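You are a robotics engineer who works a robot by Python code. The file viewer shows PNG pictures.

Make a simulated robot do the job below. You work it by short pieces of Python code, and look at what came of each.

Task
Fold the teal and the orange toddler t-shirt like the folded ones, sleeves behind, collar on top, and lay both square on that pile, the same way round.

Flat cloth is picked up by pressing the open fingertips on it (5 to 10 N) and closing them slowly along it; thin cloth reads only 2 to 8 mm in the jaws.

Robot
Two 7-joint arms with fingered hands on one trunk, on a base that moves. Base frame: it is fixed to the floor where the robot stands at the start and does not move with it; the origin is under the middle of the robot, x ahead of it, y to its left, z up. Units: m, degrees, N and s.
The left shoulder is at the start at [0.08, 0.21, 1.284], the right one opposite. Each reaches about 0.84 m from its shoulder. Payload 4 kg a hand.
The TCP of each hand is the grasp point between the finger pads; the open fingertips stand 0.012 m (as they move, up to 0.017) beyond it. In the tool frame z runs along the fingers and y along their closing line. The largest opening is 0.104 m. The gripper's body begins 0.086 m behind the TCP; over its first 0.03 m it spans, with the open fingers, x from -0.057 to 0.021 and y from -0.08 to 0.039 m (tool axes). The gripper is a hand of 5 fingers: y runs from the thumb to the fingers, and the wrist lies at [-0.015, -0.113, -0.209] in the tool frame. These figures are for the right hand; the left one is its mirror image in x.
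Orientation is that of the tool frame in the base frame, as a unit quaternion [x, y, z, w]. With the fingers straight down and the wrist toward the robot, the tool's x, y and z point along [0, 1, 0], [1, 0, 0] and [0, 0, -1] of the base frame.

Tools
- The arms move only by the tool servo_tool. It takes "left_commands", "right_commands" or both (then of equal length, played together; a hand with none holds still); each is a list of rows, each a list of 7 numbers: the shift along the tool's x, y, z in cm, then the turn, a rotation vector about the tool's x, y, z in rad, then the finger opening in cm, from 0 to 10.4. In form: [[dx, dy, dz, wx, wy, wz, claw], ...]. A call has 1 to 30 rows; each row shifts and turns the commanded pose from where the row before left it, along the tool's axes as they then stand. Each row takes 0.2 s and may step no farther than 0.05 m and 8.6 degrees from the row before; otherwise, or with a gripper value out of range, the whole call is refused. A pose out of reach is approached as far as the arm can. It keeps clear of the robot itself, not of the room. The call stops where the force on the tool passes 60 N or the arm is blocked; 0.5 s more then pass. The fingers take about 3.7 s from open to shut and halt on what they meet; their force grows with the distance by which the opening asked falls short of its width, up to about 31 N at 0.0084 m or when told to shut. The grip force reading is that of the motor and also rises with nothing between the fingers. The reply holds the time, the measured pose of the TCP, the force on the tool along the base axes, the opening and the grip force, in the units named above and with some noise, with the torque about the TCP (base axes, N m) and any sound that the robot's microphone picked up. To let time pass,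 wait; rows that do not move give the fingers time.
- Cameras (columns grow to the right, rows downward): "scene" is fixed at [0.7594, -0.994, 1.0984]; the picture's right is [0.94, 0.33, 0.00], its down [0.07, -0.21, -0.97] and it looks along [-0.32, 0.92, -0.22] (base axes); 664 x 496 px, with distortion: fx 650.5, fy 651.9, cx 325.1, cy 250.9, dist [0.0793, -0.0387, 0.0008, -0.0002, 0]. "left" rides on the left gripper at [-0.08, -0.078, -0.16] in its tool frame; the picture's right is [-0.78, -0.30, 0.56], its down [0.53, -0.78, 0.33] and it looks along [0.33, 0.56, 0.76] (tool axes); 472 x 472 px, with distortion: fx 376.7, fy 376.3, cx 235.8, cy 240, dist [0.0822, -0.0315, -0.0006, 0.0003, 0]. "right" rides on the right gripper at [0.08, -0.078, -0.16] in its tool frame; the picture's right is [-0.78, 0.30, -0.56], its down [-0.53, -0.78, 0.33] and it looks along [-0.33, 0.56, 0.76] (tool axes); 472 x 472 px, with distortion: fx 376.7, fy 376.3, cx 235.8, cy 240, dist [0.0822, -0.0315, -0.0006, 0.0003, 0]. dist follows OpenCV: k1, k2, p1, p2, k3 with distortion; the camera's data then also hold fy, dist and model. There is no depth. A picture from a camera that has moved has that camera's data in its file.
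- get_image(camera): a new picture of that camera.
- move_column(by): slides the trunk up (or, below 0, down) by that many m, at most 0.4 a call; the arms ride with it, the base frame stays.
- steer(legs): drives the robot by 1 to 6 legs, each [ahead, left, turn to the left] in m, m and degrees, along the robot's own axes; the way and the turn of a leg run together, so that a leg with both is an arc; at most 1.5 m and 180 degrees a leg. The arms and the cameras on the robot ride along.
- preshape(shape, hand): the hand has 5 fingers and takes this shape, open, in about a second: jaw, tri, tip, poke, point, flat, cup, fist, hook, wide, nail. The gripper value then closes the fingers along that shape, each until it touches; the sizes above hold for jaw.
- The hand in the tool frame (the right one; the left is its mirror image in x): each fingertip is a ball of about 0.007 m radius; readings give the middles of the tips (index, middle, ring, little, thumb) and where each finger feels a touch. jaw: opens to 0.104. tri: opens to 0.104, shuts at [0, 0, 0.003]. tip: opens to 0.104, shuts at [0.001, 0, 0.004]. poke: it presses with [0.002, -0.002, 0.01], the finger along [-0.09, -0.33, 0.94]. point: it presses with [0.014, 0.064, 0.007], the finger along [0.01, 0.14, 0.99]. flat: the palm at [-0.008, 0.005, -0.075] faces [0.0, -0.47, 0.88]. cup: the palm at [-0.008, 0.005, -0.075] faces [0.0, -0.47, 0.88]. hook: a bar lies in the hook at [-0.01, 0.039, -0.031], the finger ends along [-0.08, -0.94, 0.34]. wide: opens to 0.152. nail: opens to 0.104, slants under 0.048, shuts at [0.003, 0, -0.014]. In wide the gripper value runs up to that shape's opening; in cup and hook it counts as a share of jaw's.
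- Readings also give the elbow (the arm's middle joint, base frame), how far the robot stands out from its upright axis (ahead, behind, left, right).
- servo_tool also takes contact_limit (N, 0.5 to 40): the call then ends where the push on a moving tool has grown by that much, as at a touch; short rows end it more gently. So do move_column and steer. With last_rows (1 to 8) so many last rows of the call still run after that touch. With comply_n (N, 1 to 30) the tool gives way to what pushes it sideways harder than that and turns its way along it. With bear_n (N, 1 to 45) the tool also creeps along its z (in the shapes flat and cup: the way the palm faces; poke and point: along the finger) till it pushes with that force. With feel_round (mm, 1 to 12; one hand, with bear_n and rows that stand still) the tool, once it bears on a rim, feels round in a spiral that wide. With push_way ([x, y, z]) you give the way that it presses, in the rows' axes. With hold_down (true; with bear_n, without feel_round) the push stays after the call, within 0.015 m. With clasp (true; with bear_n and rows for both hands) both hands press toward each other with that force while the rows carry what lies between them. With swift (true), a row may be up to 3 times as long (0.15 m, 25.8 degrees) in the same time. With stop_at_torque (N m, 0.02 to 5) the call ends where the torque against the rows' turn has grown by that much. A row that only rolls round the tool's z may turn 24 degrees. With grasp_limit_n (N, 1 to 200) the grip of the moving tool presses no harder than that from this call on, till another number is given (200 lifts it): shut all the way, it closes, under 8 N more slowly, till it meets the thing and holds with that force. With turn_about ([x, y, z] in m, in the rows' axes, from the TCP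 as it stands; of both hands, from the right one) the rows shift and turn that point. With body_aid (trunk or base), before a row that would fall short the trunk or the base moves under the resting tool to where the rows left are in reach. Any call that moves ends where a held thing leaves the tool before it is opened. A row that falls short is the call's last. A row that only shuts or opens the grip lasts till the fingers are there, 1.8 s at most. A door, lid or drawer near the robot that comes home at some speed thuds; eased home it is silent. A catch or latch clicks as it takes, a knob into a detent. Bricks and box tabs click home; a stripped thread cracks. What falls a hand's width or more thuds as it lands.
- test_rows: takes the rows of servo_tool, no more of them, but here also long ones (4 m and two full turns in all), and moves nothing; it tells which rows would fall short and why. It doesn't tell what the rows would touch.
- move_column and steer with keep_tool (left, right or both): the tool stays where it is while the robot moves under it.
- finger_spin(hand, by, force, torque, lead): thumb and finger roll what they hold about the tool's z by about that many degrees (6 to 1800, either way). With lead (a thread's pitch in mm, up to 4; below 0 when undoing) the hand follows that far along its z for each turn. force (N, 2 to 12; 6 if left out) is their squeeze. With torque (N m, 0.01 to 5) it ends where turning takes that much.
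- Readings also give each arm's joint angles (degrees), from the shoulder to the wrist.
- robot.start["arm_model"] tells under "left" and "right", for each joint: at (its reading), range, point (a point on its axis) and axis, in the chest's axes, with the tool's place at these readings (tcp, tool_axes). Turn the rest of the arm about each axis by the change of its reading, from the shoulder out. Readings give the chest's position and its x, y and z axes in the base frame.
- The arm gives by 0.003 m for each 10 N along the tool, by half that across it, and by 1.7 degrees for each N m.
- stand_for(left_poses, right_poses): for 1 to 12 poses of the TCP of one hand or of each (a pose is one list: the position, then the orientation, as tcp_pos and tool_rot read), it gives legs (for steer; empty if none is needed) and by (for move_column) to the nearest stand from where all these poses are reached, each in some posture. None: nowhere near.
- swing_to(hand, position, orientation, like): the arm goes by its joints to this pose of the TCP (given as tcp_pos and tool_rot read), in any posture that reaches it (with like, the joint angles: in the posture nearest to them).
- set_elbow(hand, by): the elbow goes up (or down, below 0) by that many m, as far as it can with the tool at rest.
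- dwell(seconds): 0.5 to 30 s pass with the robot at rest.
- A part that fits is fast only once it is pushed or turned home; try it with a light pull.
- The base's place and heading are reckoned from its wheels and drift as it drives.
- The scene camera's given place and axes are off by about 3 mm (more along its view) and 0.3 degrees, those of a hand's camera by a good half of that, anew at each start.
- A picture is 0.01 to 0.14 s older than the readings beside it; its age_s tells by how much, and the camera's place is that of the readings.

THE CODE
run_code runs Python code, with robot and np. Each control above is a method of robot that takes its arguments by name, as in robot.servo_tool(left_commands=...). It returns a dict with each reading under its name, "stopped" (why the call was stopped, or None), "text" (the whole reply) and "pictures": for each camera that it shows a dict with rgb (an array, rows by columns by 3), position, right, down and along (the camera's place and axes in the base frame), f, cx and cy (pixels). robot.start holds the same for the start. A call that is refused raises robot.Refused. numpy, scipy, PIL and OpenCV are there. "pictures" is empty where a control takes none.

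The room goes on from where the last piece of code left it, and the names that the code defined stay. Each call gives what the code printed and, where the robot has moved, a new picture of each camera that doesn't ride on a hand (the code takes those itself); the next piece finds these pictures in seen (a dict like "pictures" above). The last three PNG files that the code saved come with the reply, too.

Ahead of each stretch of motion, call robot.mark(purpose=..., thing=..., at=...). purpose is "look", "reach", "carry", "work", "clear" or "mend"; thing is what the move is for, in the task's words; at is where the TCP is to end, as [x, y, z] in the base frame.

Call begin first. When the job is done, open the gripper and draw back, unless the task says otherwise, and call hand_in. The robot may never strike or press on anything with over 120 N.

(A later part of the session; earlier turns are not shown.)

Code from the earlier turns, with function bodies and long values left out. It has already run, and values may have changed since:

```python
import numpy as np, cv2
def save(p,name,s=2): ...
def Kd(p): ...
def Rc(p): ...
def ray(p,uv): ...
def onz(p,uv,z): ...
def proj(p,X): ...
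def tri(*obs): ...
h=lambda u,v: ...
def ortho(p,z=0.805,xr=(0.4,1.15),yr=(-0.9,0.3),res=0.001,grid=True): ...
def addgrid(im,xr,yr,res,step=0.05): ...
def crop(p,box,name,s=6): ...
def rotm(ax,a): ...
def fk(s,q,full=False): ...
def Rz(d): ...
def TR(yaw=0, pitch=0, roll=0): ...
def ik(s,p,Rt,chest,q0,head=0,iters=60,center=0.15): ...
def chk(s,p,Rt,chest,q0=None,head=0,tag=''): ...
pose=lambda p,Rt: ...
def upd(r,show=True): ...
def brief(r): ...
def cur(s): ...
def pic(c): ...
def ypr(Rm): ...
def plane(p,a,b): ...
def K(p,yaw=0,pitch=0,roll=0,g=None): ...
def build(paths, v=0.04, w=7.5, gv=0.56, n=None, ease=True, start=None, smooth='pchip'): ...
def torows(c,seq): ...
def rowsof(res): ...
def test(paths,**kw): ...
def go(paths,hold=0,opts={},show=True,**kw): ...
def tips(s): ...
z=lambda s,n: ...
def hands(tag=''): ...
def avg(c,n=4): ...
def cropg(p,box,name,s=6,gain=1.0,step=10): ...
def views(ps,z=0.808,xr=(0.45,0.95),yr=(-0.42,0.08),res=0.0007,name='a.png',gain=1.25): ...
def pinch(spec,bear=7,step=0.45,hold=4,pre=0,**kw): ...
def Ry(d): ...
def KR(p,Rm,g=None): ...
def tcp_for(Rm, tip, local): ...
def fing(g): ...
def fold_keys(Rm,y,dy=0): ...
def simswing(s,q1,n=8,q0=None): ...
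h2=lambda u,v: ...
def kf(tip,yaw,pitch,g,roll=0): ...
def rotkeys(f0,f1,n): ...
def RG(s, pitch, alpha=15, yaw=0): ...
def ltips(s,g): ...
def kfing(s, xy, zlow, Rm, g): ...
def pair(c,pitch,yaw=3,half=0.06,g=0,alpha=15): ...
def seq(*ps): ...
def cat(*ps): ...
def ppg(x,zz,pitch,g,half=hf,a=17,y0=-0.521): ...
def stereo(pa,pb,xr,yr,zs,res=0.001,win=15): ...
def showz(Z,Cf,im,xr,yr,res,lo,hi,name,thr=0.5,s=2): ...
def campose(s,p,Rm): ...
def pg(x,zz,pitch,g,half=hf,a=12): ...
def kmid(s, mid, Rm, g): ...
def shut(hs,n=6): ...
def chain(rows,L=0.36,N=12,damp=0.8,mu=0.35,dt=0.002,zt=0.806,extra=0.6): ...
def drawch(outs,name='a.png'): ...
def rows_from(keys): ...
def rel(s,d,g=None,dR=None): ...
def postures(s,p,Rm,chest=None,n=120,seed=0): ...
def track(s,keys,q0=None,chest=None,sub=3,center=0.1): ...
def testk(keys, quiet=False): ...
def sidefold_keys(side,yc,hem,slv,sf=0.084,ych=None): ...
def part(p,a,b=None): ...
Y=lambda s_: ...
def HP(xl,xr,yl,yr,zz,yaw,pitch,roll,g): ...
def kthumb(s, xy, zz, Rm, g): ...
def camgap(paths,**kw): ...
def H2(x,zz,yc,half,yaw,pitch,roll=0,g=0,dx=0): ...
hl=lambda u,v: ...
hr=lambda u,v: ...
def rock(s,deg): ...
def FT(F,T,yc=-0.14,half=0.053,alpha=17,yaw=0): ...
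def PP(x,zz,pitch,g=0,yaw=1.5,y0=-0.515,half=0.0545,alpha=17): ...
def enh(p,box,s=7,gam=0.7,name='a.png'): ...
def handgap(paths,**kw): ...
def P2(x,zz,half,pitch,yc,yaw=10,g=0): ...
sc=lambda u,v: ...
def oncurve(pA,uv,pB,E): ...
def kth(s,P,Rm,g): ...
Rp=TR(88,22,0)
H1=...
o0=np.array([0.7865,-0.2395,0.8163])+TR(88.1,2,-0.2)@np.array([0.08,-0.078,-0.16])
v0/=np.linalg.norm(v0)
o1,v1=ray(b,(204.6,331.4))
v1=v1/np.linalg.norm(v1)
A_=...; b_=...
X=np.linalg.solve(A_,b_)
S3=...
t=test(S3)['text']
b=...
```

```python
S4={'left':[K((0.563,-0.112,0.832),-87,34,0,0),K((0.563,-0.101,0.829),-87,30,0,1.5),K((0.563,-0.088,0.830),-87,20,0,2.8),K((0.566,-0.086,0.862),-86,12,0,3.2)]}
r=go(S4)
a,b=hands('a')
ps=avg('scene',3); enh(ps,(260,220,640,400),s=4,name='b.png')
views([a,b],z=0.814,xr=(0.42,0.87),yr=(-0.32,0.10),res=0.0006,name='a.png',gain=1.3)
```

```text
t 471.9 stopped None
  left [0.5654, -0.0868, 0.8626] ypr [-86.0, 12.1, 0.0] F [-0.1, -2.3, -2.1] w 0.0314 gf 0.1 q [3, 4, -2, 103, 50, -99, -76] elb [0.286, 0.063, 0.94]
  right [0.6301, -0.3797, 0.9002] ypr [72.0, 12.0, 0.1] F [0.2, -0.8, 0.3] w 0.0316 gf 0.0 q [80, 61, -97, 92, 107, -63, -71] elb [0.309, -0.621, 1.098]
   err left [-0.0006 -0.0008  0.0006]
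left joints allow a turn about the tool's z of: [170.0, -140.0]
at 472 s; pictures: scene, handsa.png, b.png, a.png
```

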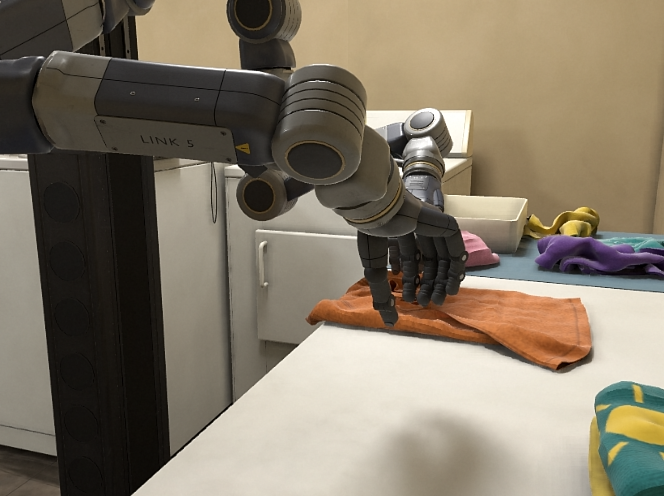

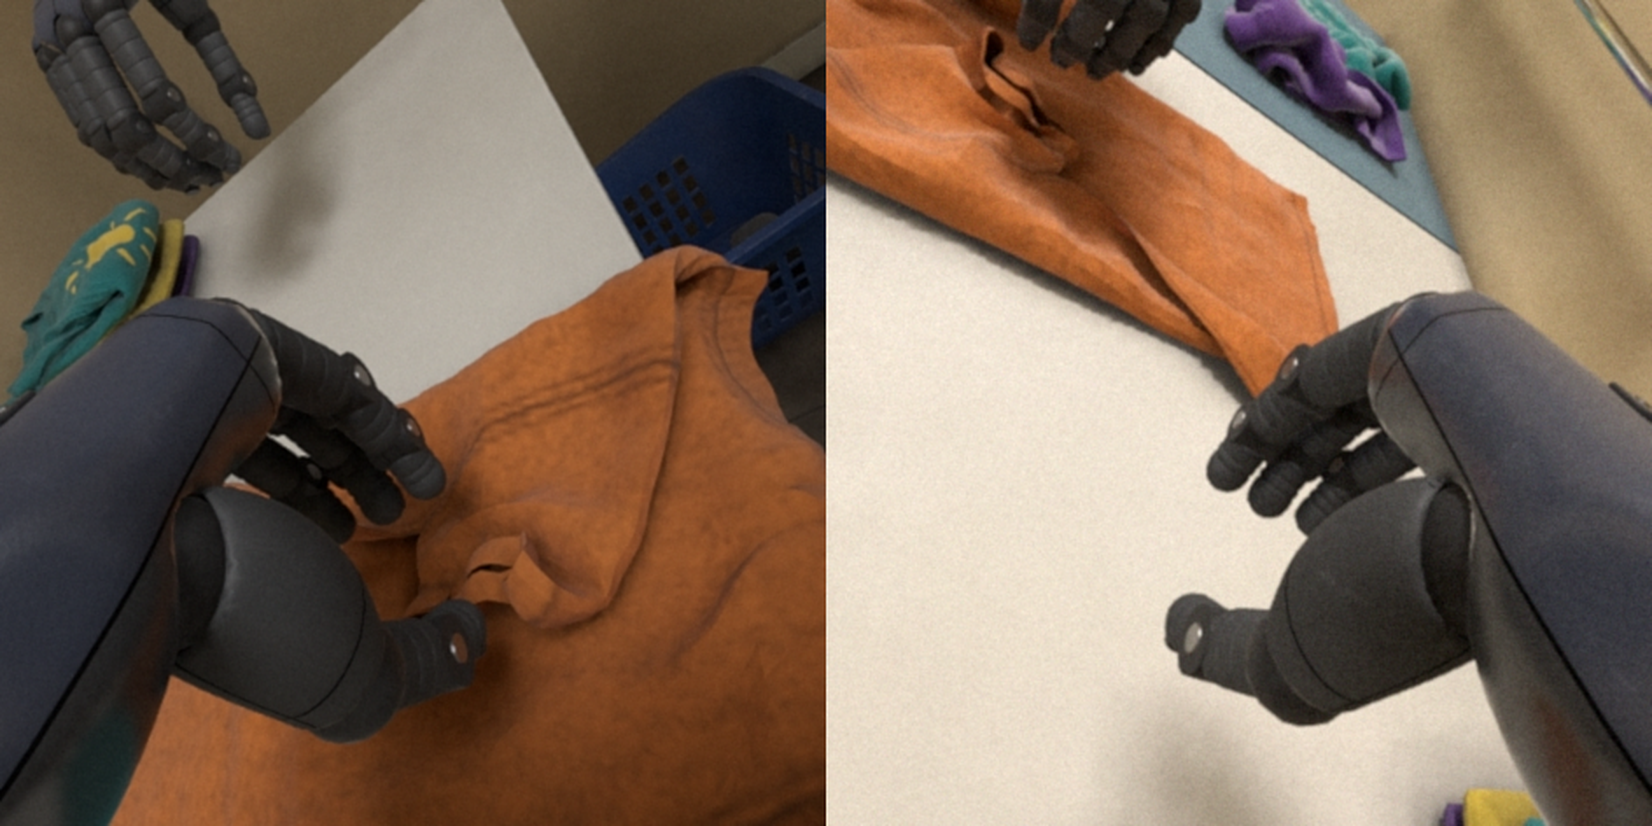

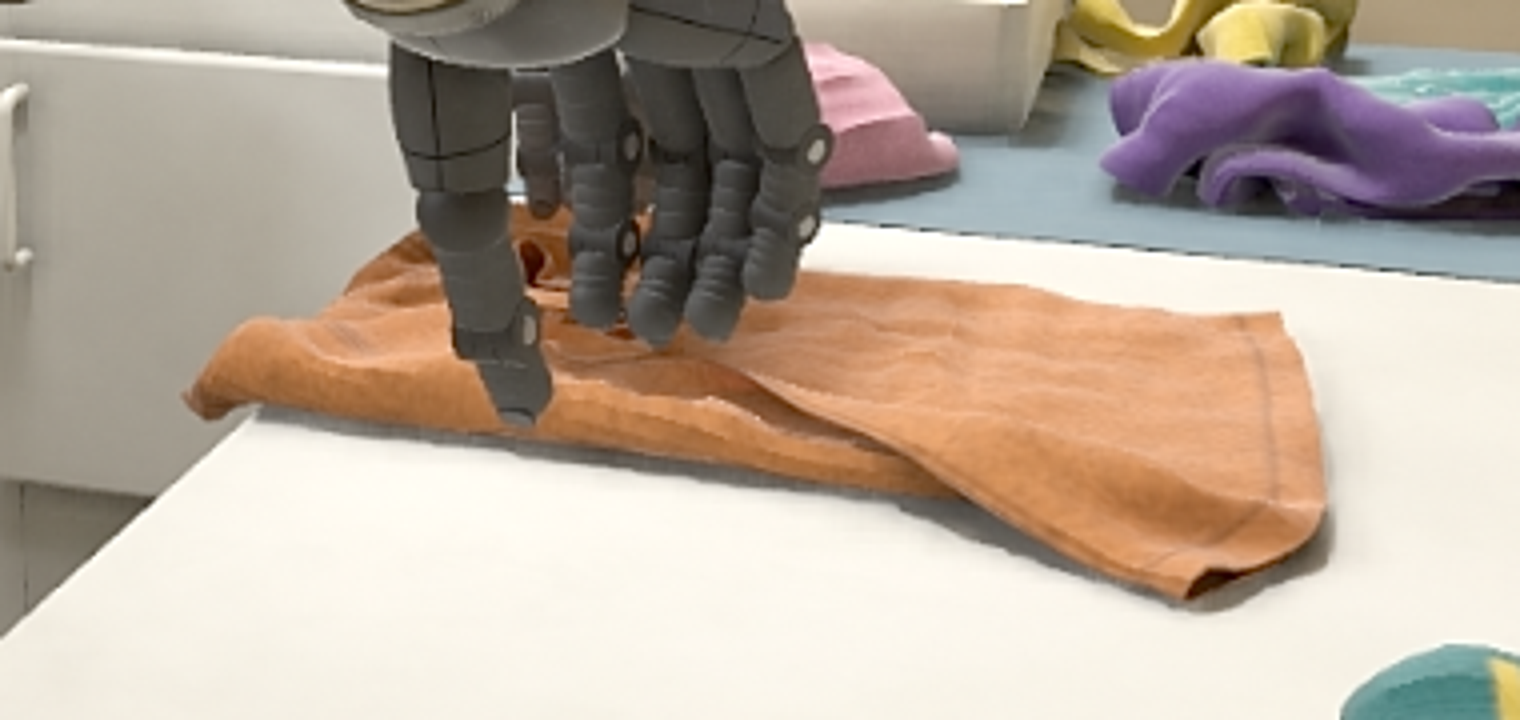

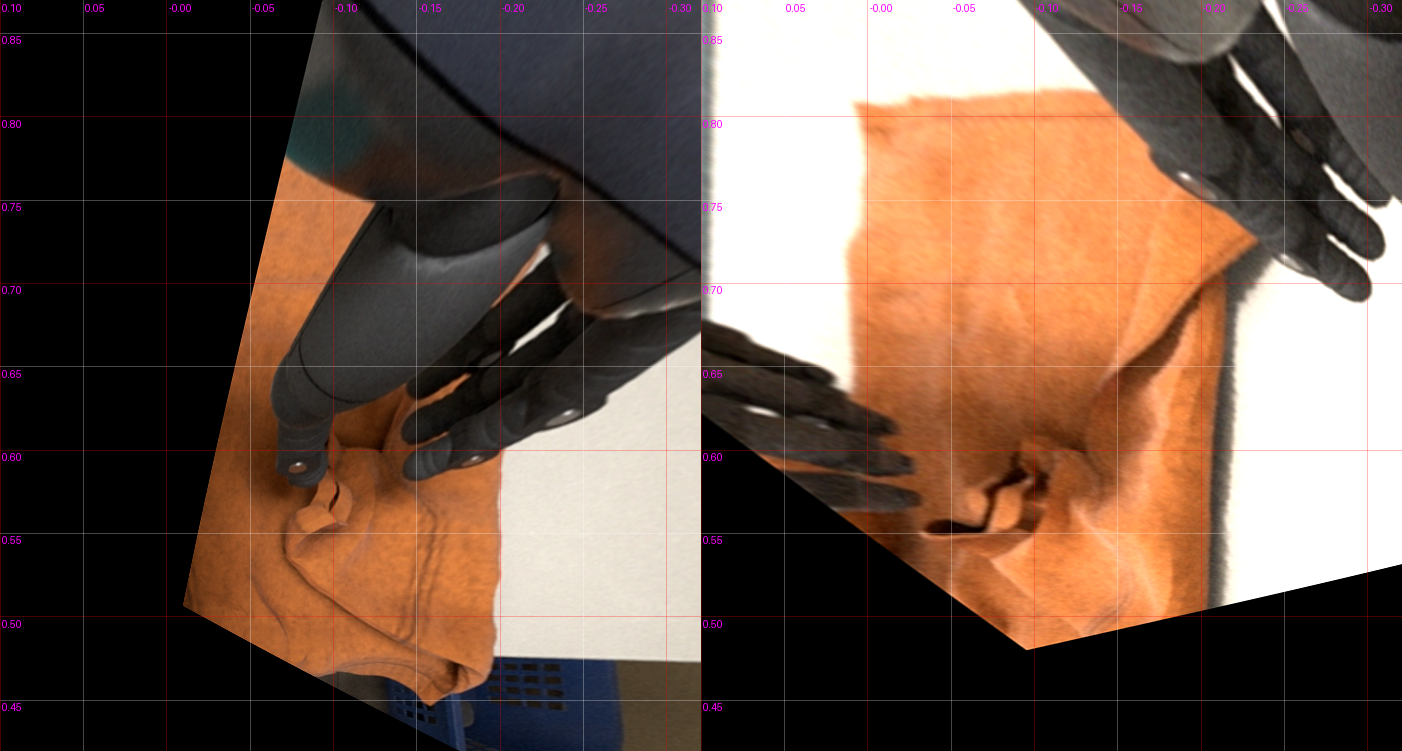

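```python
a,b=avg('left',4),avg('right',4)
enh(a,(200,120,472,400),s=4,gam=0.7,name='a.png'); enh(b,(0,0,220,150),s=6,gam=0.9,name='b.png')
print('cuff top',tri((a,hl(524,533)),(b,hr(992,30))))
print('cuff end',tri((a,hl(560,630)),(b,hr(975,30))))
```

```text
cuff top (array([ 0.54544619, -0.08858289,  0.84238803]), [0.0018, 0.0018])
cuff end (array([ 0.54443779, -0.06459887,  0.82604586]), [0.003, 0.003])
at 472 s; pictures: a.png, b.png
```

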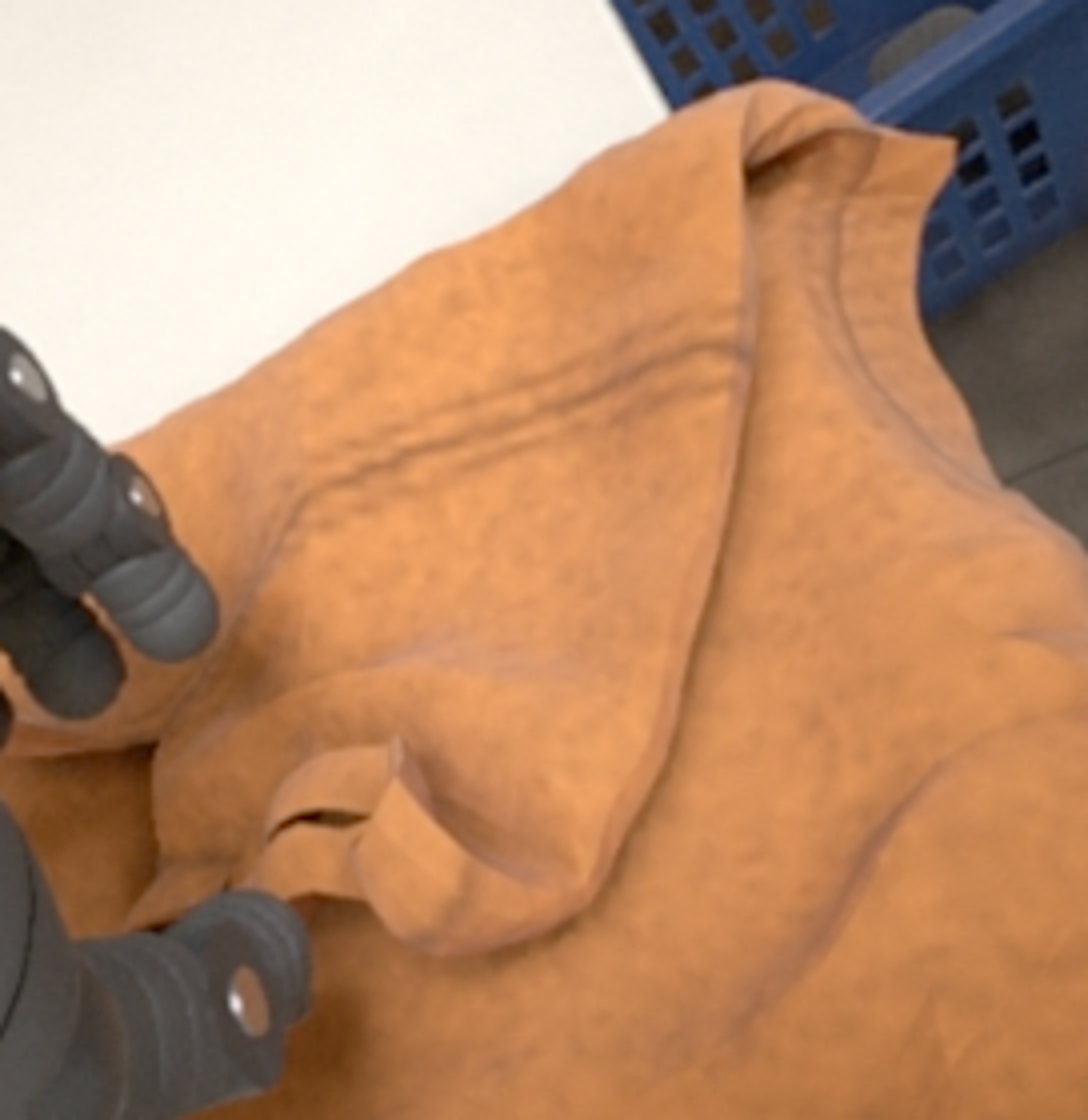

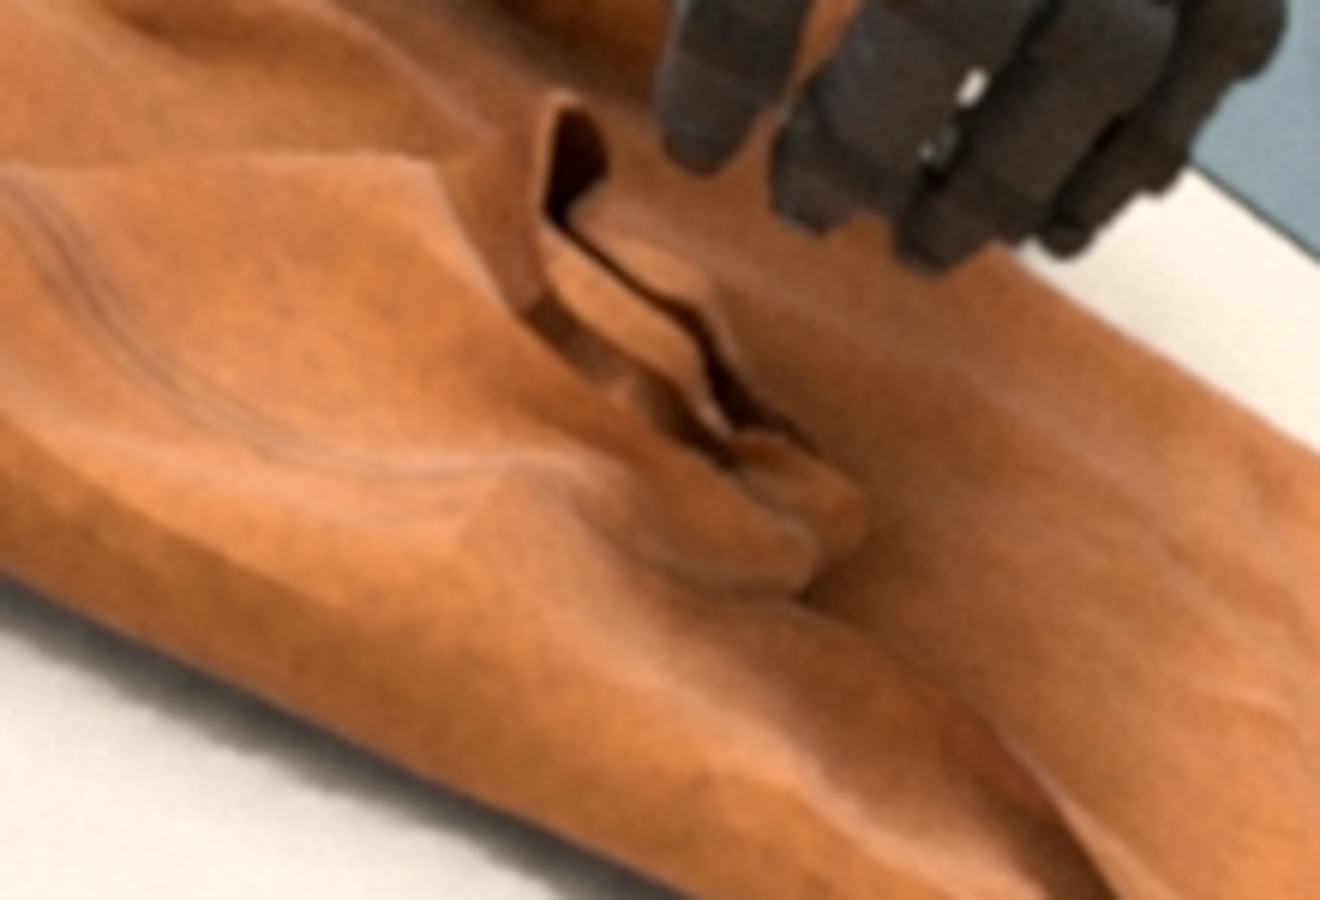

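```python
for yw in(-90,-84,-78):
    kk=kthumb('left',(0.777,-0.239),0.818,TR(yw,0,0),3.2)
    A={'left':[K((0.66,-0.16,0.885),-86,6,0,3.2),K((0.755,-0.245,0.868),yw,1,0,3.2),kk]}
    B={'left':[K((0.778,-0.247,0.811),yw,0,0,0),K((0.79,-0.235,0.848),yw,5,0,0),K((0.803,-0.20,0.862),-88,16,0,0),K((0.806,-0.155,0.83),-90,32,0,0)]}
    print(yw); testk(cat(A,B))
track('left',cat(A,B)['left']); handgap(cat(A,B))
```

```text
-90
left hand would fall short: row 7 (row 7: joint 4 at its end (1 is at the shoulder); short by 0.01 m and 3.0 degrees; the last pose is in reach with the trunk moved by -0.15 m; with body_aid the robot looks for a place from which the rows are in reach)
-84
left hand would fall short: row 7 (row 7: joint 4 at its end (1 is at the shoulder); short by 0.01 m and 3.0 degrees; the last pose is in reach with the trunk moved by -0.15 m; with body_aid the robot looks for a place from which the rows are in reach)
-78
left hand would fall short: row 7 (row 7: joint 4 at its end (1 is at the shoulder); short by 0.01 m and 3.0 degrees; the last pose is in reach with the trunk moved by -0.15 m; with body_aid the robot looks for a place from which the rows are in reach)
   [ 0.66  -0.16   0.885] [-86.0, 6.0, -0.0] [ -1.  27. -17.  83.  47. -90. -61.] err 0.000 marg 25 elb [0.4  0.07 0.96]
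   [ 0.755 -0.245  0.868] [-78.0, 1.0, 0.0] [-13.  47. -21.  51.  44. -71. -52.] err 0.000 marg 44 elb [0.49 0.02 1.02]
   [ 0.782 -0.261  0.818] [-78.0, -0.0, 0.0] [-18.  54. -20.  28.  49. -60. -61.] err 0.000 marg 26 elb [ 0.51 -0.    1.05]
   [ 0.778 -0.247  0.811] [-78.0, -0.0, 0.0] [-16.  52. -21.  32.  49. -61. -62.] err 0.000 marg 30 elb [0.5  0.01 1.04]
   [ 0.79  -0.235  0.848] [-78.0, 5.0, 0.0] [-12.  51. -20.  38.  52. -65. -63.] err 0.000 marg 36 elb [0.51 0.02 1.04]
   [ 0.803 -0.2    0.862] [-88.0, 16.0, -0.0] [ -6.  56. -16.  27.  67. -73. -87.] err 0.000 marg 25 elb [0.52 0.04 1.06]
   [ 0.806 -0.155  0.83 ] [-90.0, 32.0, 0.0] [  -1.   63.   -5.    3.   77.  -79. -118.] err 0.053 marg 1 elb [0.54 0.06 1.09]
hand gap [0.21  0.187 0.161 0.138 0.115 0.096 0.091 0.103 0.116 0.117 0.117 0.118
 0.12  0.122 0.126 0.131 0.147 0.166 0.189 0.212 0.224]
at 472 s; pictures: scene
```

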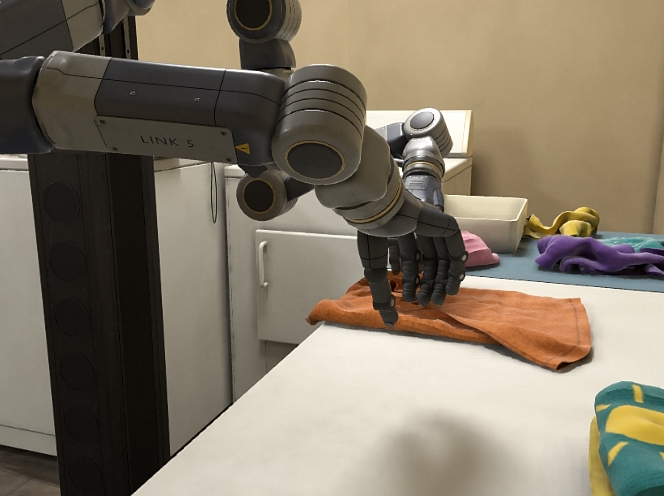

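```python
for yw,pt,x,zz in((-84,30,0.803,0.832),(-86,26,0.803,0.83),(-80,30,0.805,0.83)):
    print(yw,pt,x,testk({'left':[K((0.70,-0.16,0.885),-86,6,0,3.2),K((x,-0.157,zz),yw,pt,0,0)]},quiet=True)[:90])
robot.mark(purpose='reach',thing='right hem corner of the orange t-shirt',at=[0.777,-0.262,0.815])
A={'left':[K((0.66,-0.16,0.888),-88,6,0,3.2),K((0.755,-0.245,0.868),-90,1,0,3.2),K((0.774,-0.260,0.845),-90,0,0,3.2)]}
r=go(A)
a,b=hands('a')
views([a,b],z=0.808,xr=(0.55,0.87),yr=(-0.35,0.0),res=0.0005,name='a.png',gain=1.3)
```

```text
-84 30 0.803 every row is in reach
-86 26 0.803 every row is in reach
-80 30 0.805 every row is in reach
t 474.2 stopped None
  left [0.7739, -0.2609, 0.8452] ypr [-90.0, 0.2, -0.2] F [0.0, -2.2, -1.4] w 0.0314 gf 0.1 q [-20, 57, -10, 28, 44, -71, -73] elb [0.516, -0.016, 1.062]
  right [0.63, -0.3798, 0.9003] ypr [72.0, 12.0, 0.1] F [0.4, -0.9, 0.5] w 0.0316 gf 0.1 q [80, 61, -97, 92, 107, -63, -71] elb [0.308, -0.621, 1.0979]
   err left [-0.0001 -0.0009  0.0002]
left joints allow a turn about the tool's z of: [10.0, -140.0]
at 474 s; pictures: scene, handsa.png, a.png
```

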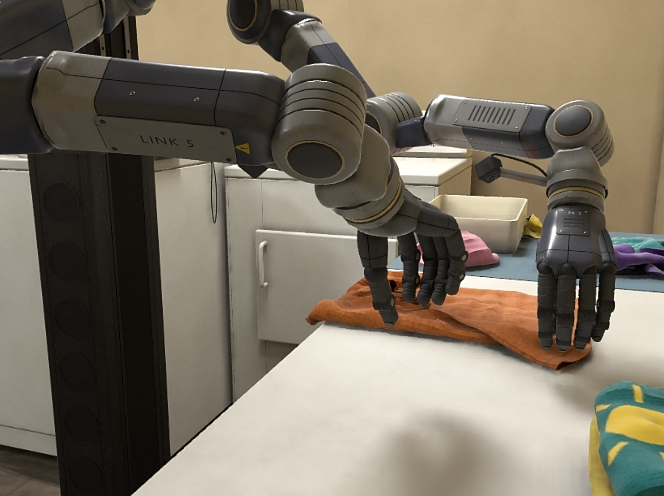

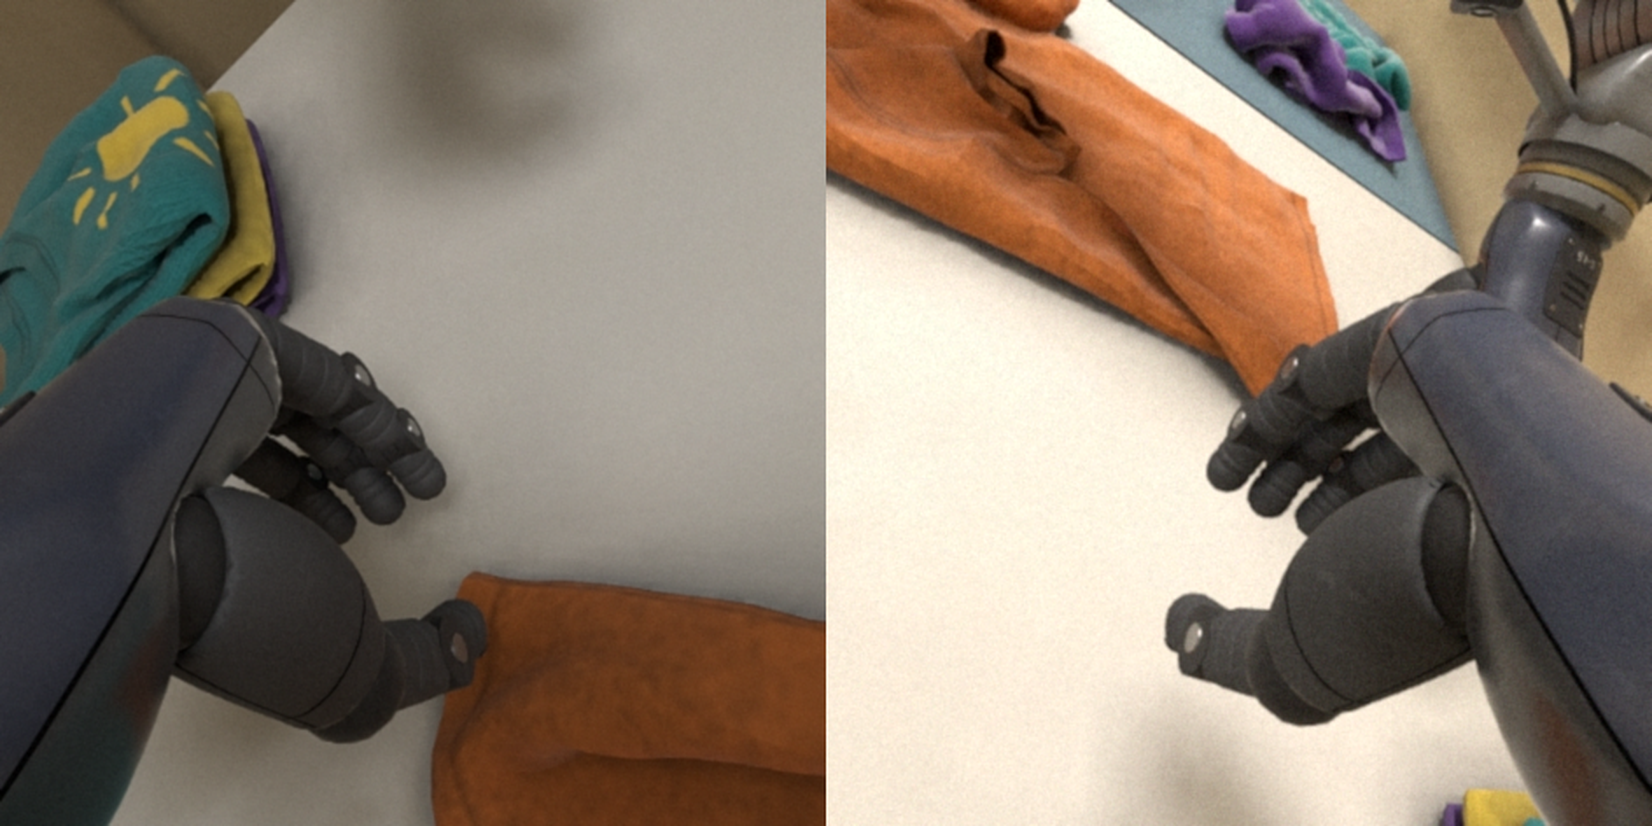

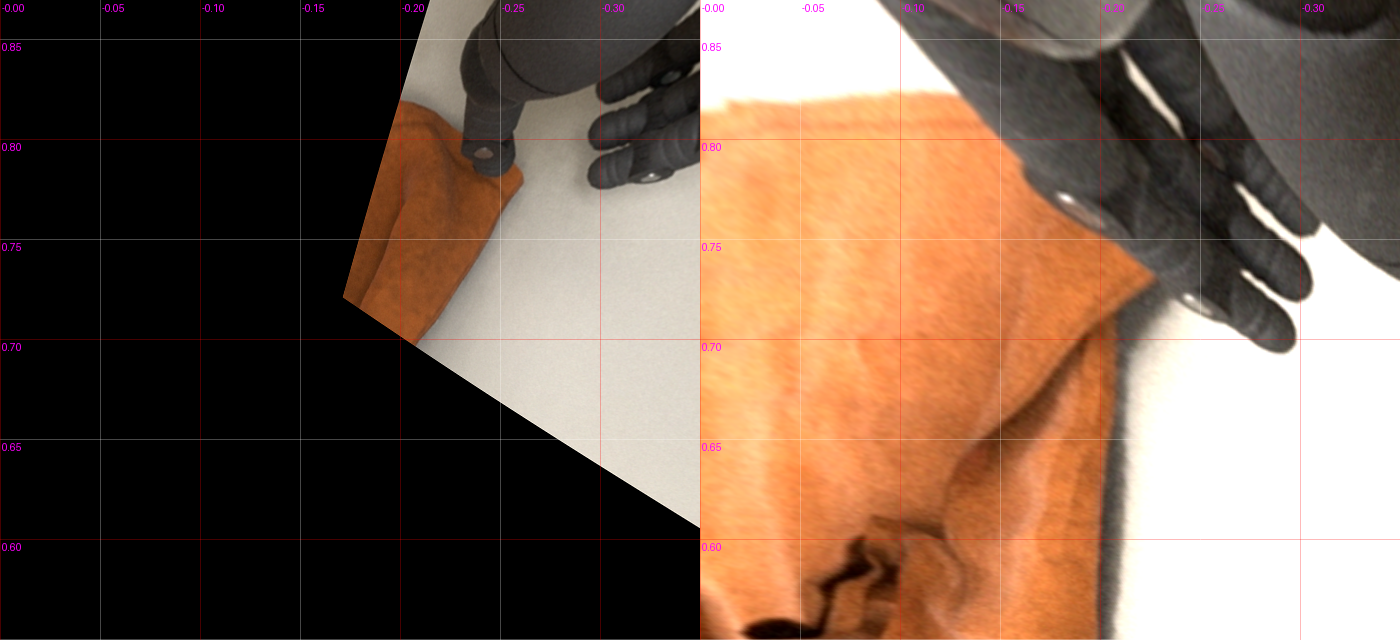

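```python
k=kthumb('left',(0.776,-0.237),0.818,TR(-90,0,0),3.2)
r=go({'left':[k]},show=False)
r=pinch({'left':-1},bear=7,pre=3)
a,b=hands('a')
```

```text
t 478.9 stopped None
  left [0.7778, -0.2482, 0.8125] ypr [-89.9, 0.6, 0.2] F [1.0, -2.3, 8.5] w 0.0022 gf 30.8 q [-19, 57, -9, 21, 46, -67, -79] elb [0.517, -0.014, 1.062]
  right [0.6297, -0.3802, 0.9003] ypr [72.1, 12.1, 0.0] F [0.3, -1.3, -0.1] w 0.0316 gf 0.0 q [80, 61, -97, 92, 107, -63, -71] elb [0.309, -0.621, 1.098]
['left_touch: [[-0.0101, 0.0109, 0.0121], -, -, -, -]']
at 479 s; pictures: scene, handsa.png
```

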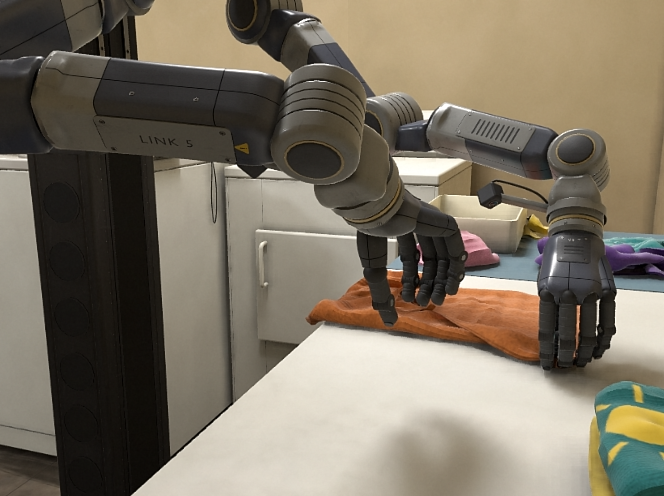

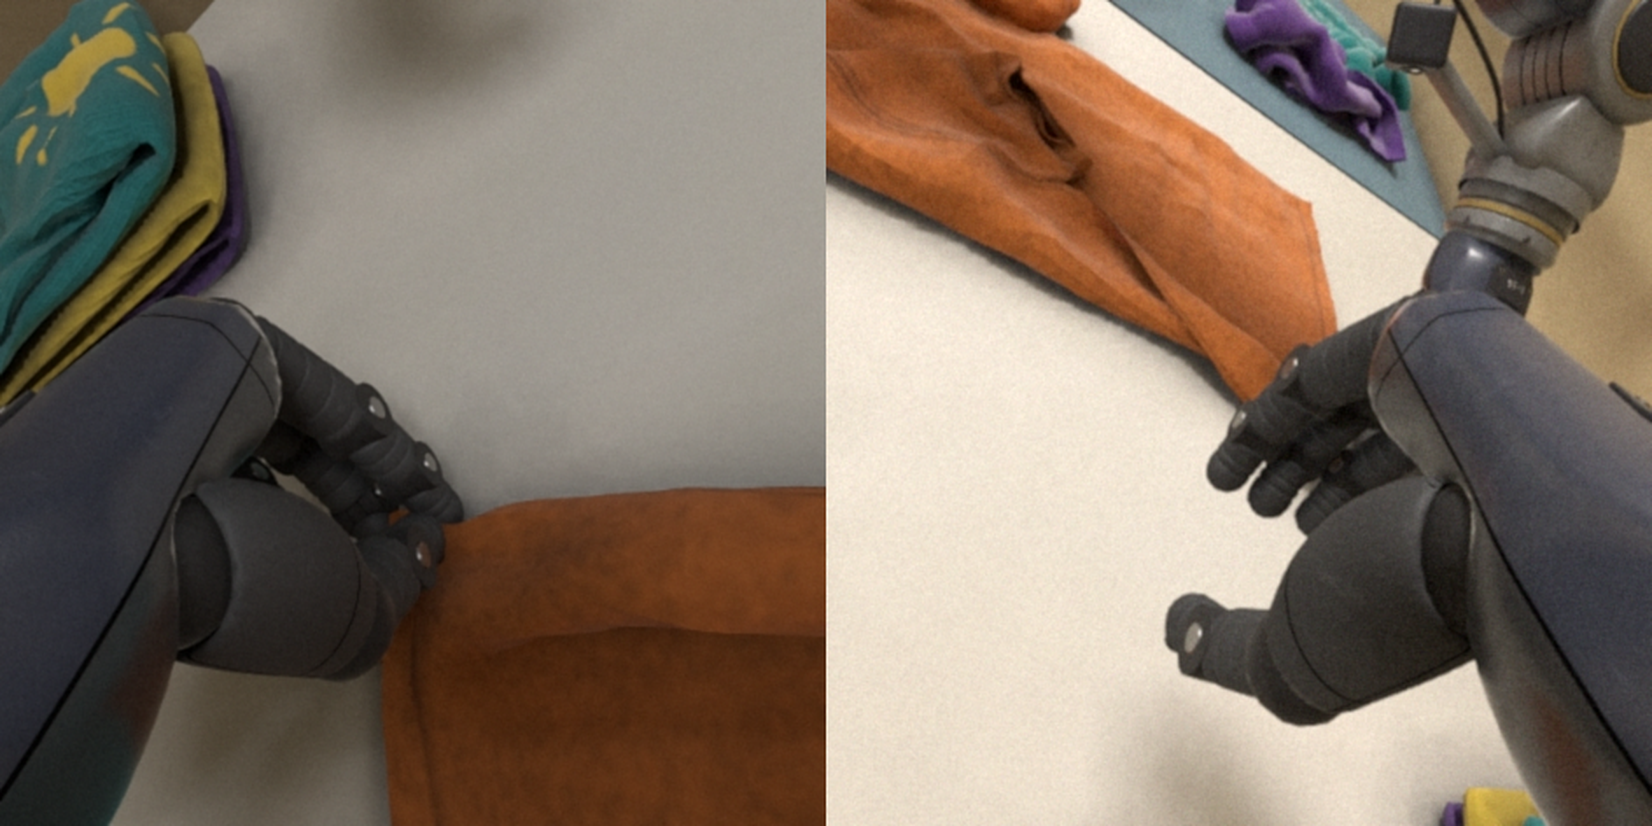

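```python
robot.mark(purpose='work',thing='fold the right side of the orange t-shirt onto its back',at=[0.804,-0.15,0.83])
B={'left':[K((0.783,-0.243,0.840),-90,3,0,0),K((0.797,-0.212,0.862),-88,10,0,0),K((0.804,-0.178,0.858),-86,19,0,0),K((0.804,-0.150,0.832),-85,27,0,0)]}
t=test(B)['text']
if 'every row' in t:
    r=go(B,v=0.03)
    a,b=hands('a')
    ps=avg('scene',3); enh(ps,(260,220,640,400),s=4,name='b.png')
    views([a,b],z=0.812,xr=(0.45,0.87),yr=(-0.30,0.08),res=0.0006,name='a.png',gain=1.3)
```

```text
6 rows: every row is in reach
left fingertips at the last pose, as now bent (base frame): [[0.797, -0.159, 0.827], [0.814, -0.152, 0.828], [0.831, -0.148, 0.829], [0.846, -0.143, 0.84], [0.803, -0.149, 0.83]]
t 481.0 stopped None
  left [0.8031, -0.1478, 0.827] ypr [-85.1, 26.4, 0.1] F [0.9, -1.3, -0.6] w 0.0 gf 31.2 q [-2, 50, 4, 22, 62, -77, -103] elb [0.506, 0.0511, 1.035]
  right [0.6301, -0.3803, 0.9002] ypr [72.1, 12.1, 0.0] F [0.2, -1.4, 0.5] w 0.0316 gf 0.1 q [80, 61, -97, 92, 107, -63, -72] elb [0.308, -0.621, 1.098]
   err left [-0.0009  0.0022 -0.005 ]
left joints allow a turn about the tool's z of: [10.0, -190.0]
at 481 s; pictures: scene, handsa.png, b.png, a.png
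```

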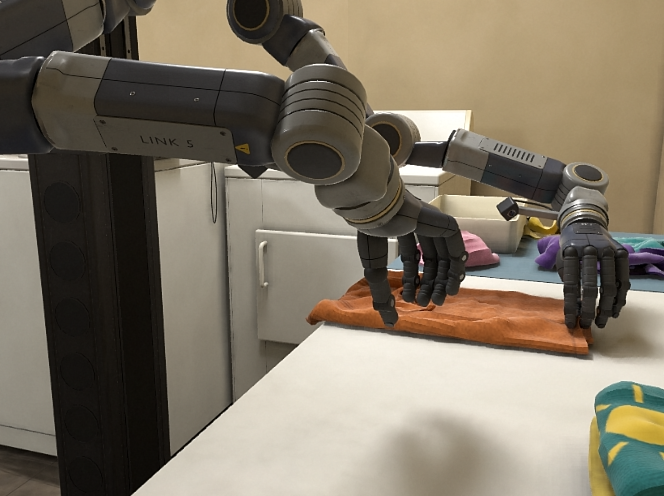

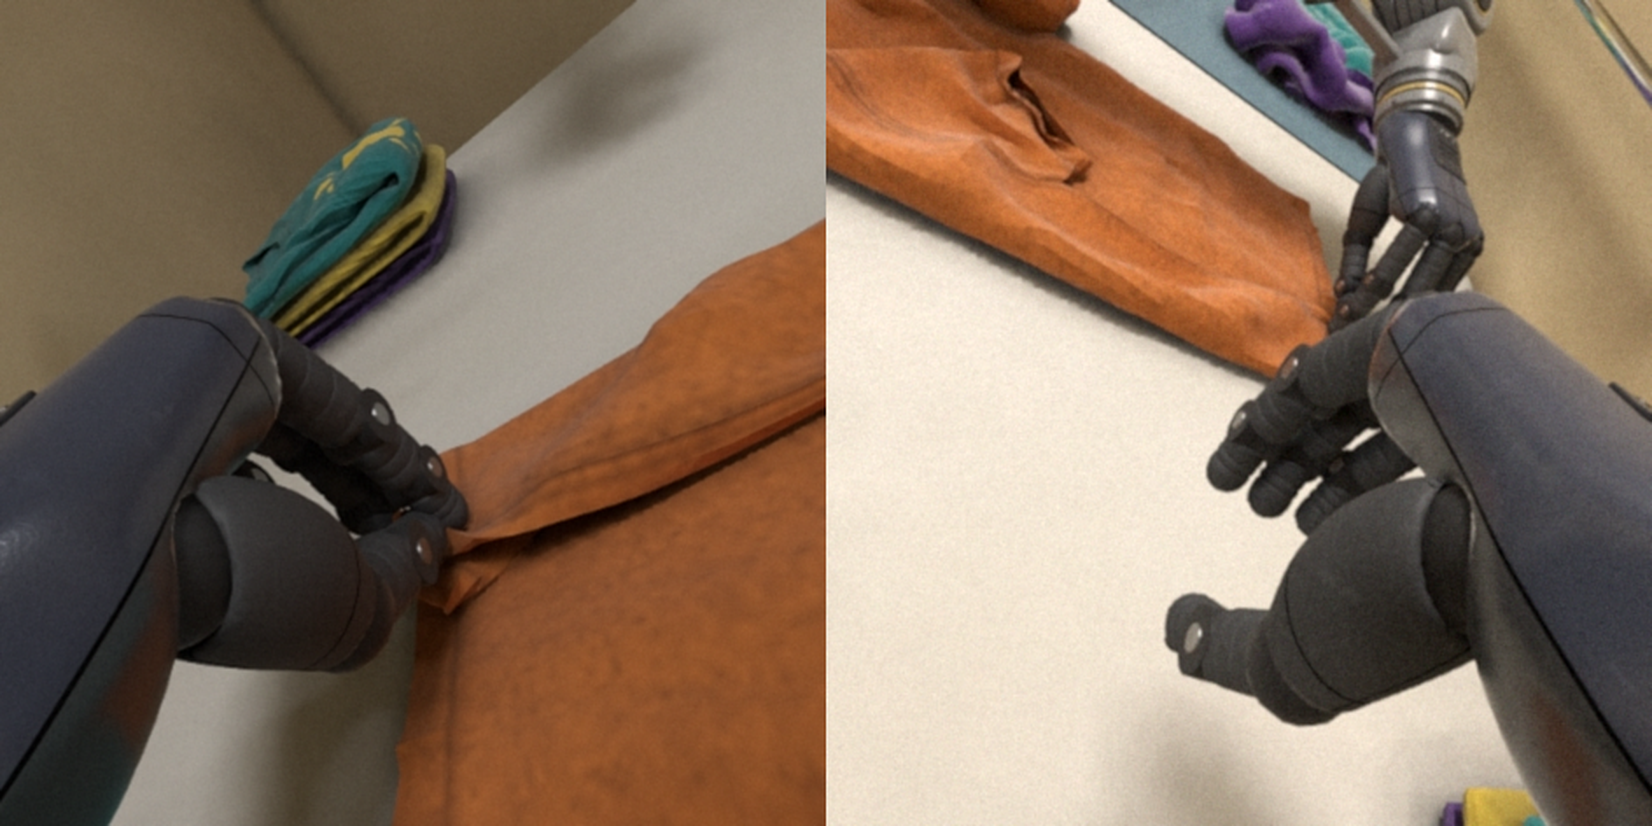

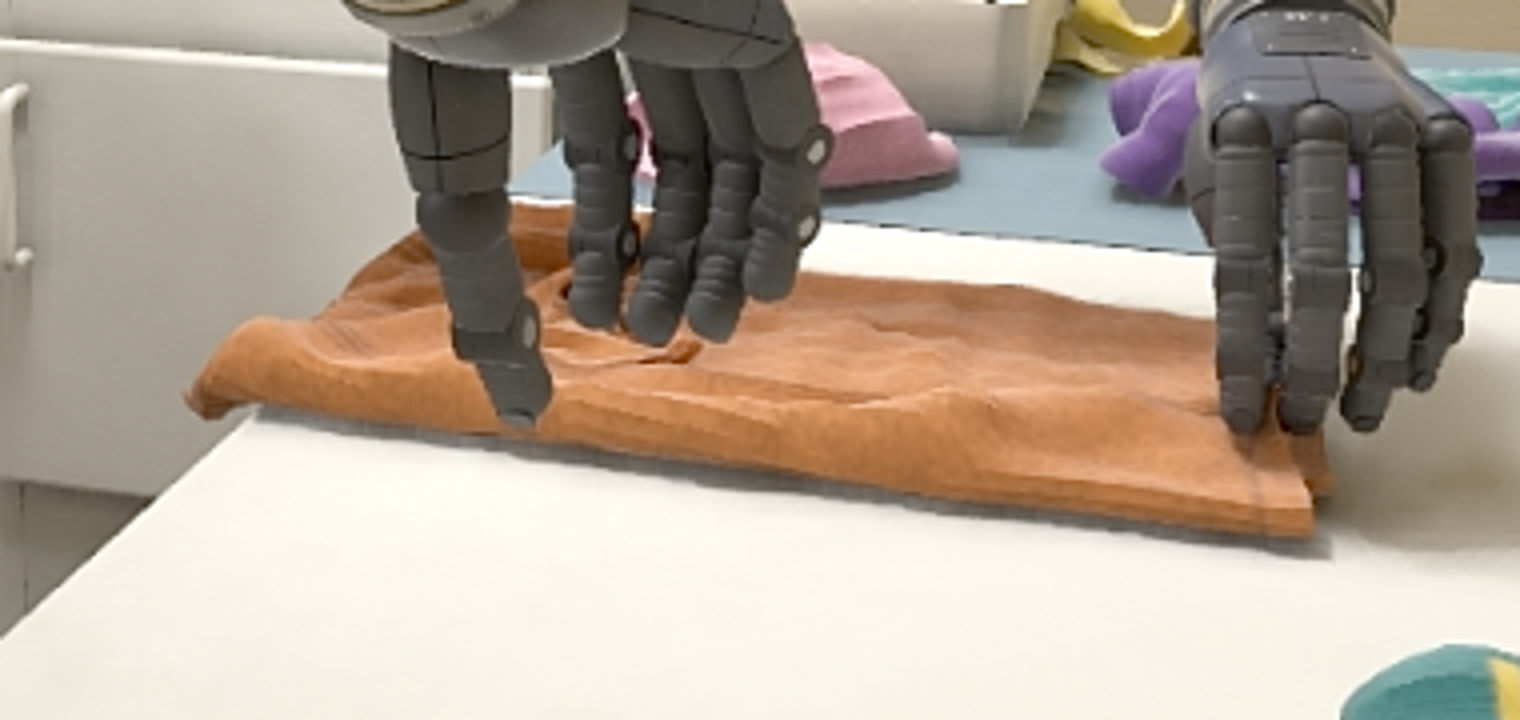

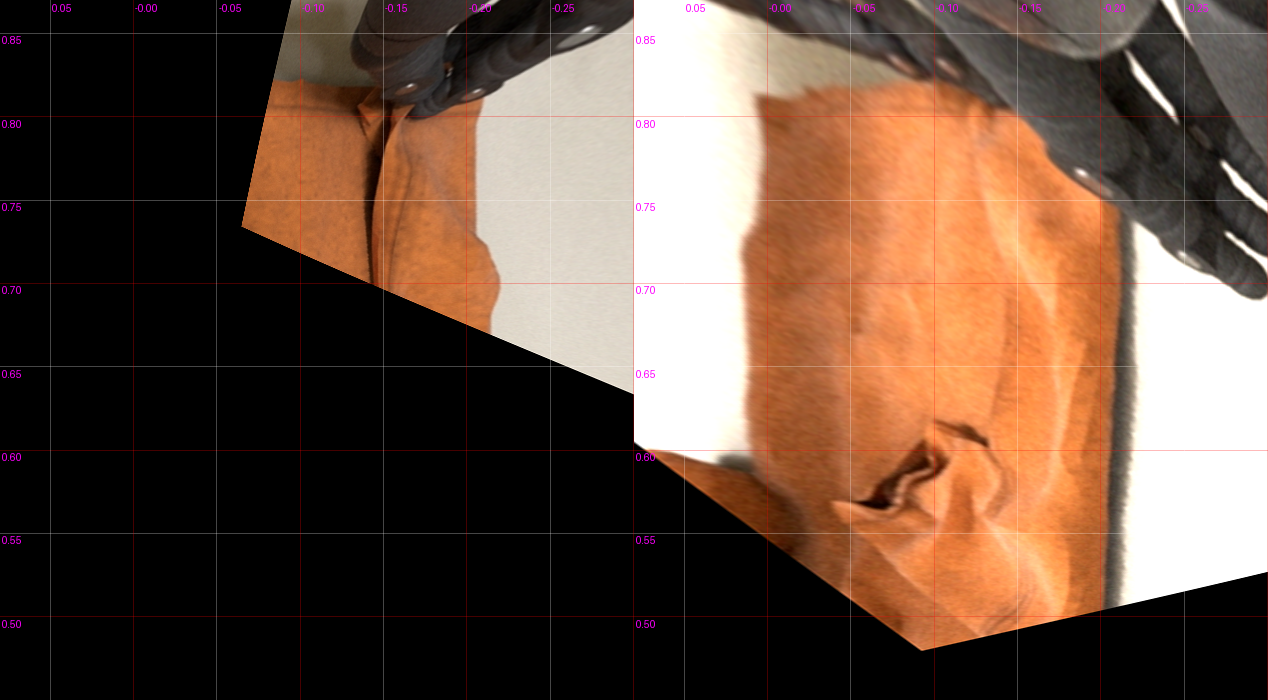

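```python
robot.mark(purpose='clear',thing='right hem corner of the orange t-shirt',at=[0.797,-0.12,0.85])
R1={'left':[K((0.802,-0.141,0.826),-85,23,0,1.4),K((0.800,-0.130,0.827),-85,16,0,2.6),K((0.797,-0.122,0.852),-86,8,0,3.0)]}
r=go(R1)
a,b=hands('a')
```

```text
t 482.9 stopped None
  left [0.7964, -0.1225, 0.8519] ypr [-85.9, 8.1, -0.1] F [0.9, -1.5, -1.1] w 0.0265 gf 0.1 q [-3, 49, -5, 40, 48, -82, -83] elb [0.5, 0.053, 1.029]
  right [0.63, -0.3803, 0.9002] ypr [72.1, 12.1, 0.0] F [0.1, -1.5, 0.5] w 0.0316 gf 0.0 q [80, 61, -97, 92, 107, -63, -72] elb [0.308, -0.621, 1.098]
   err left [-0.0006 -0.0005 -0.0001]
left joints allow a turn about the tool's z of: [20.0, -180.0]
at 483 s; pictures: scene, handsa.png
```

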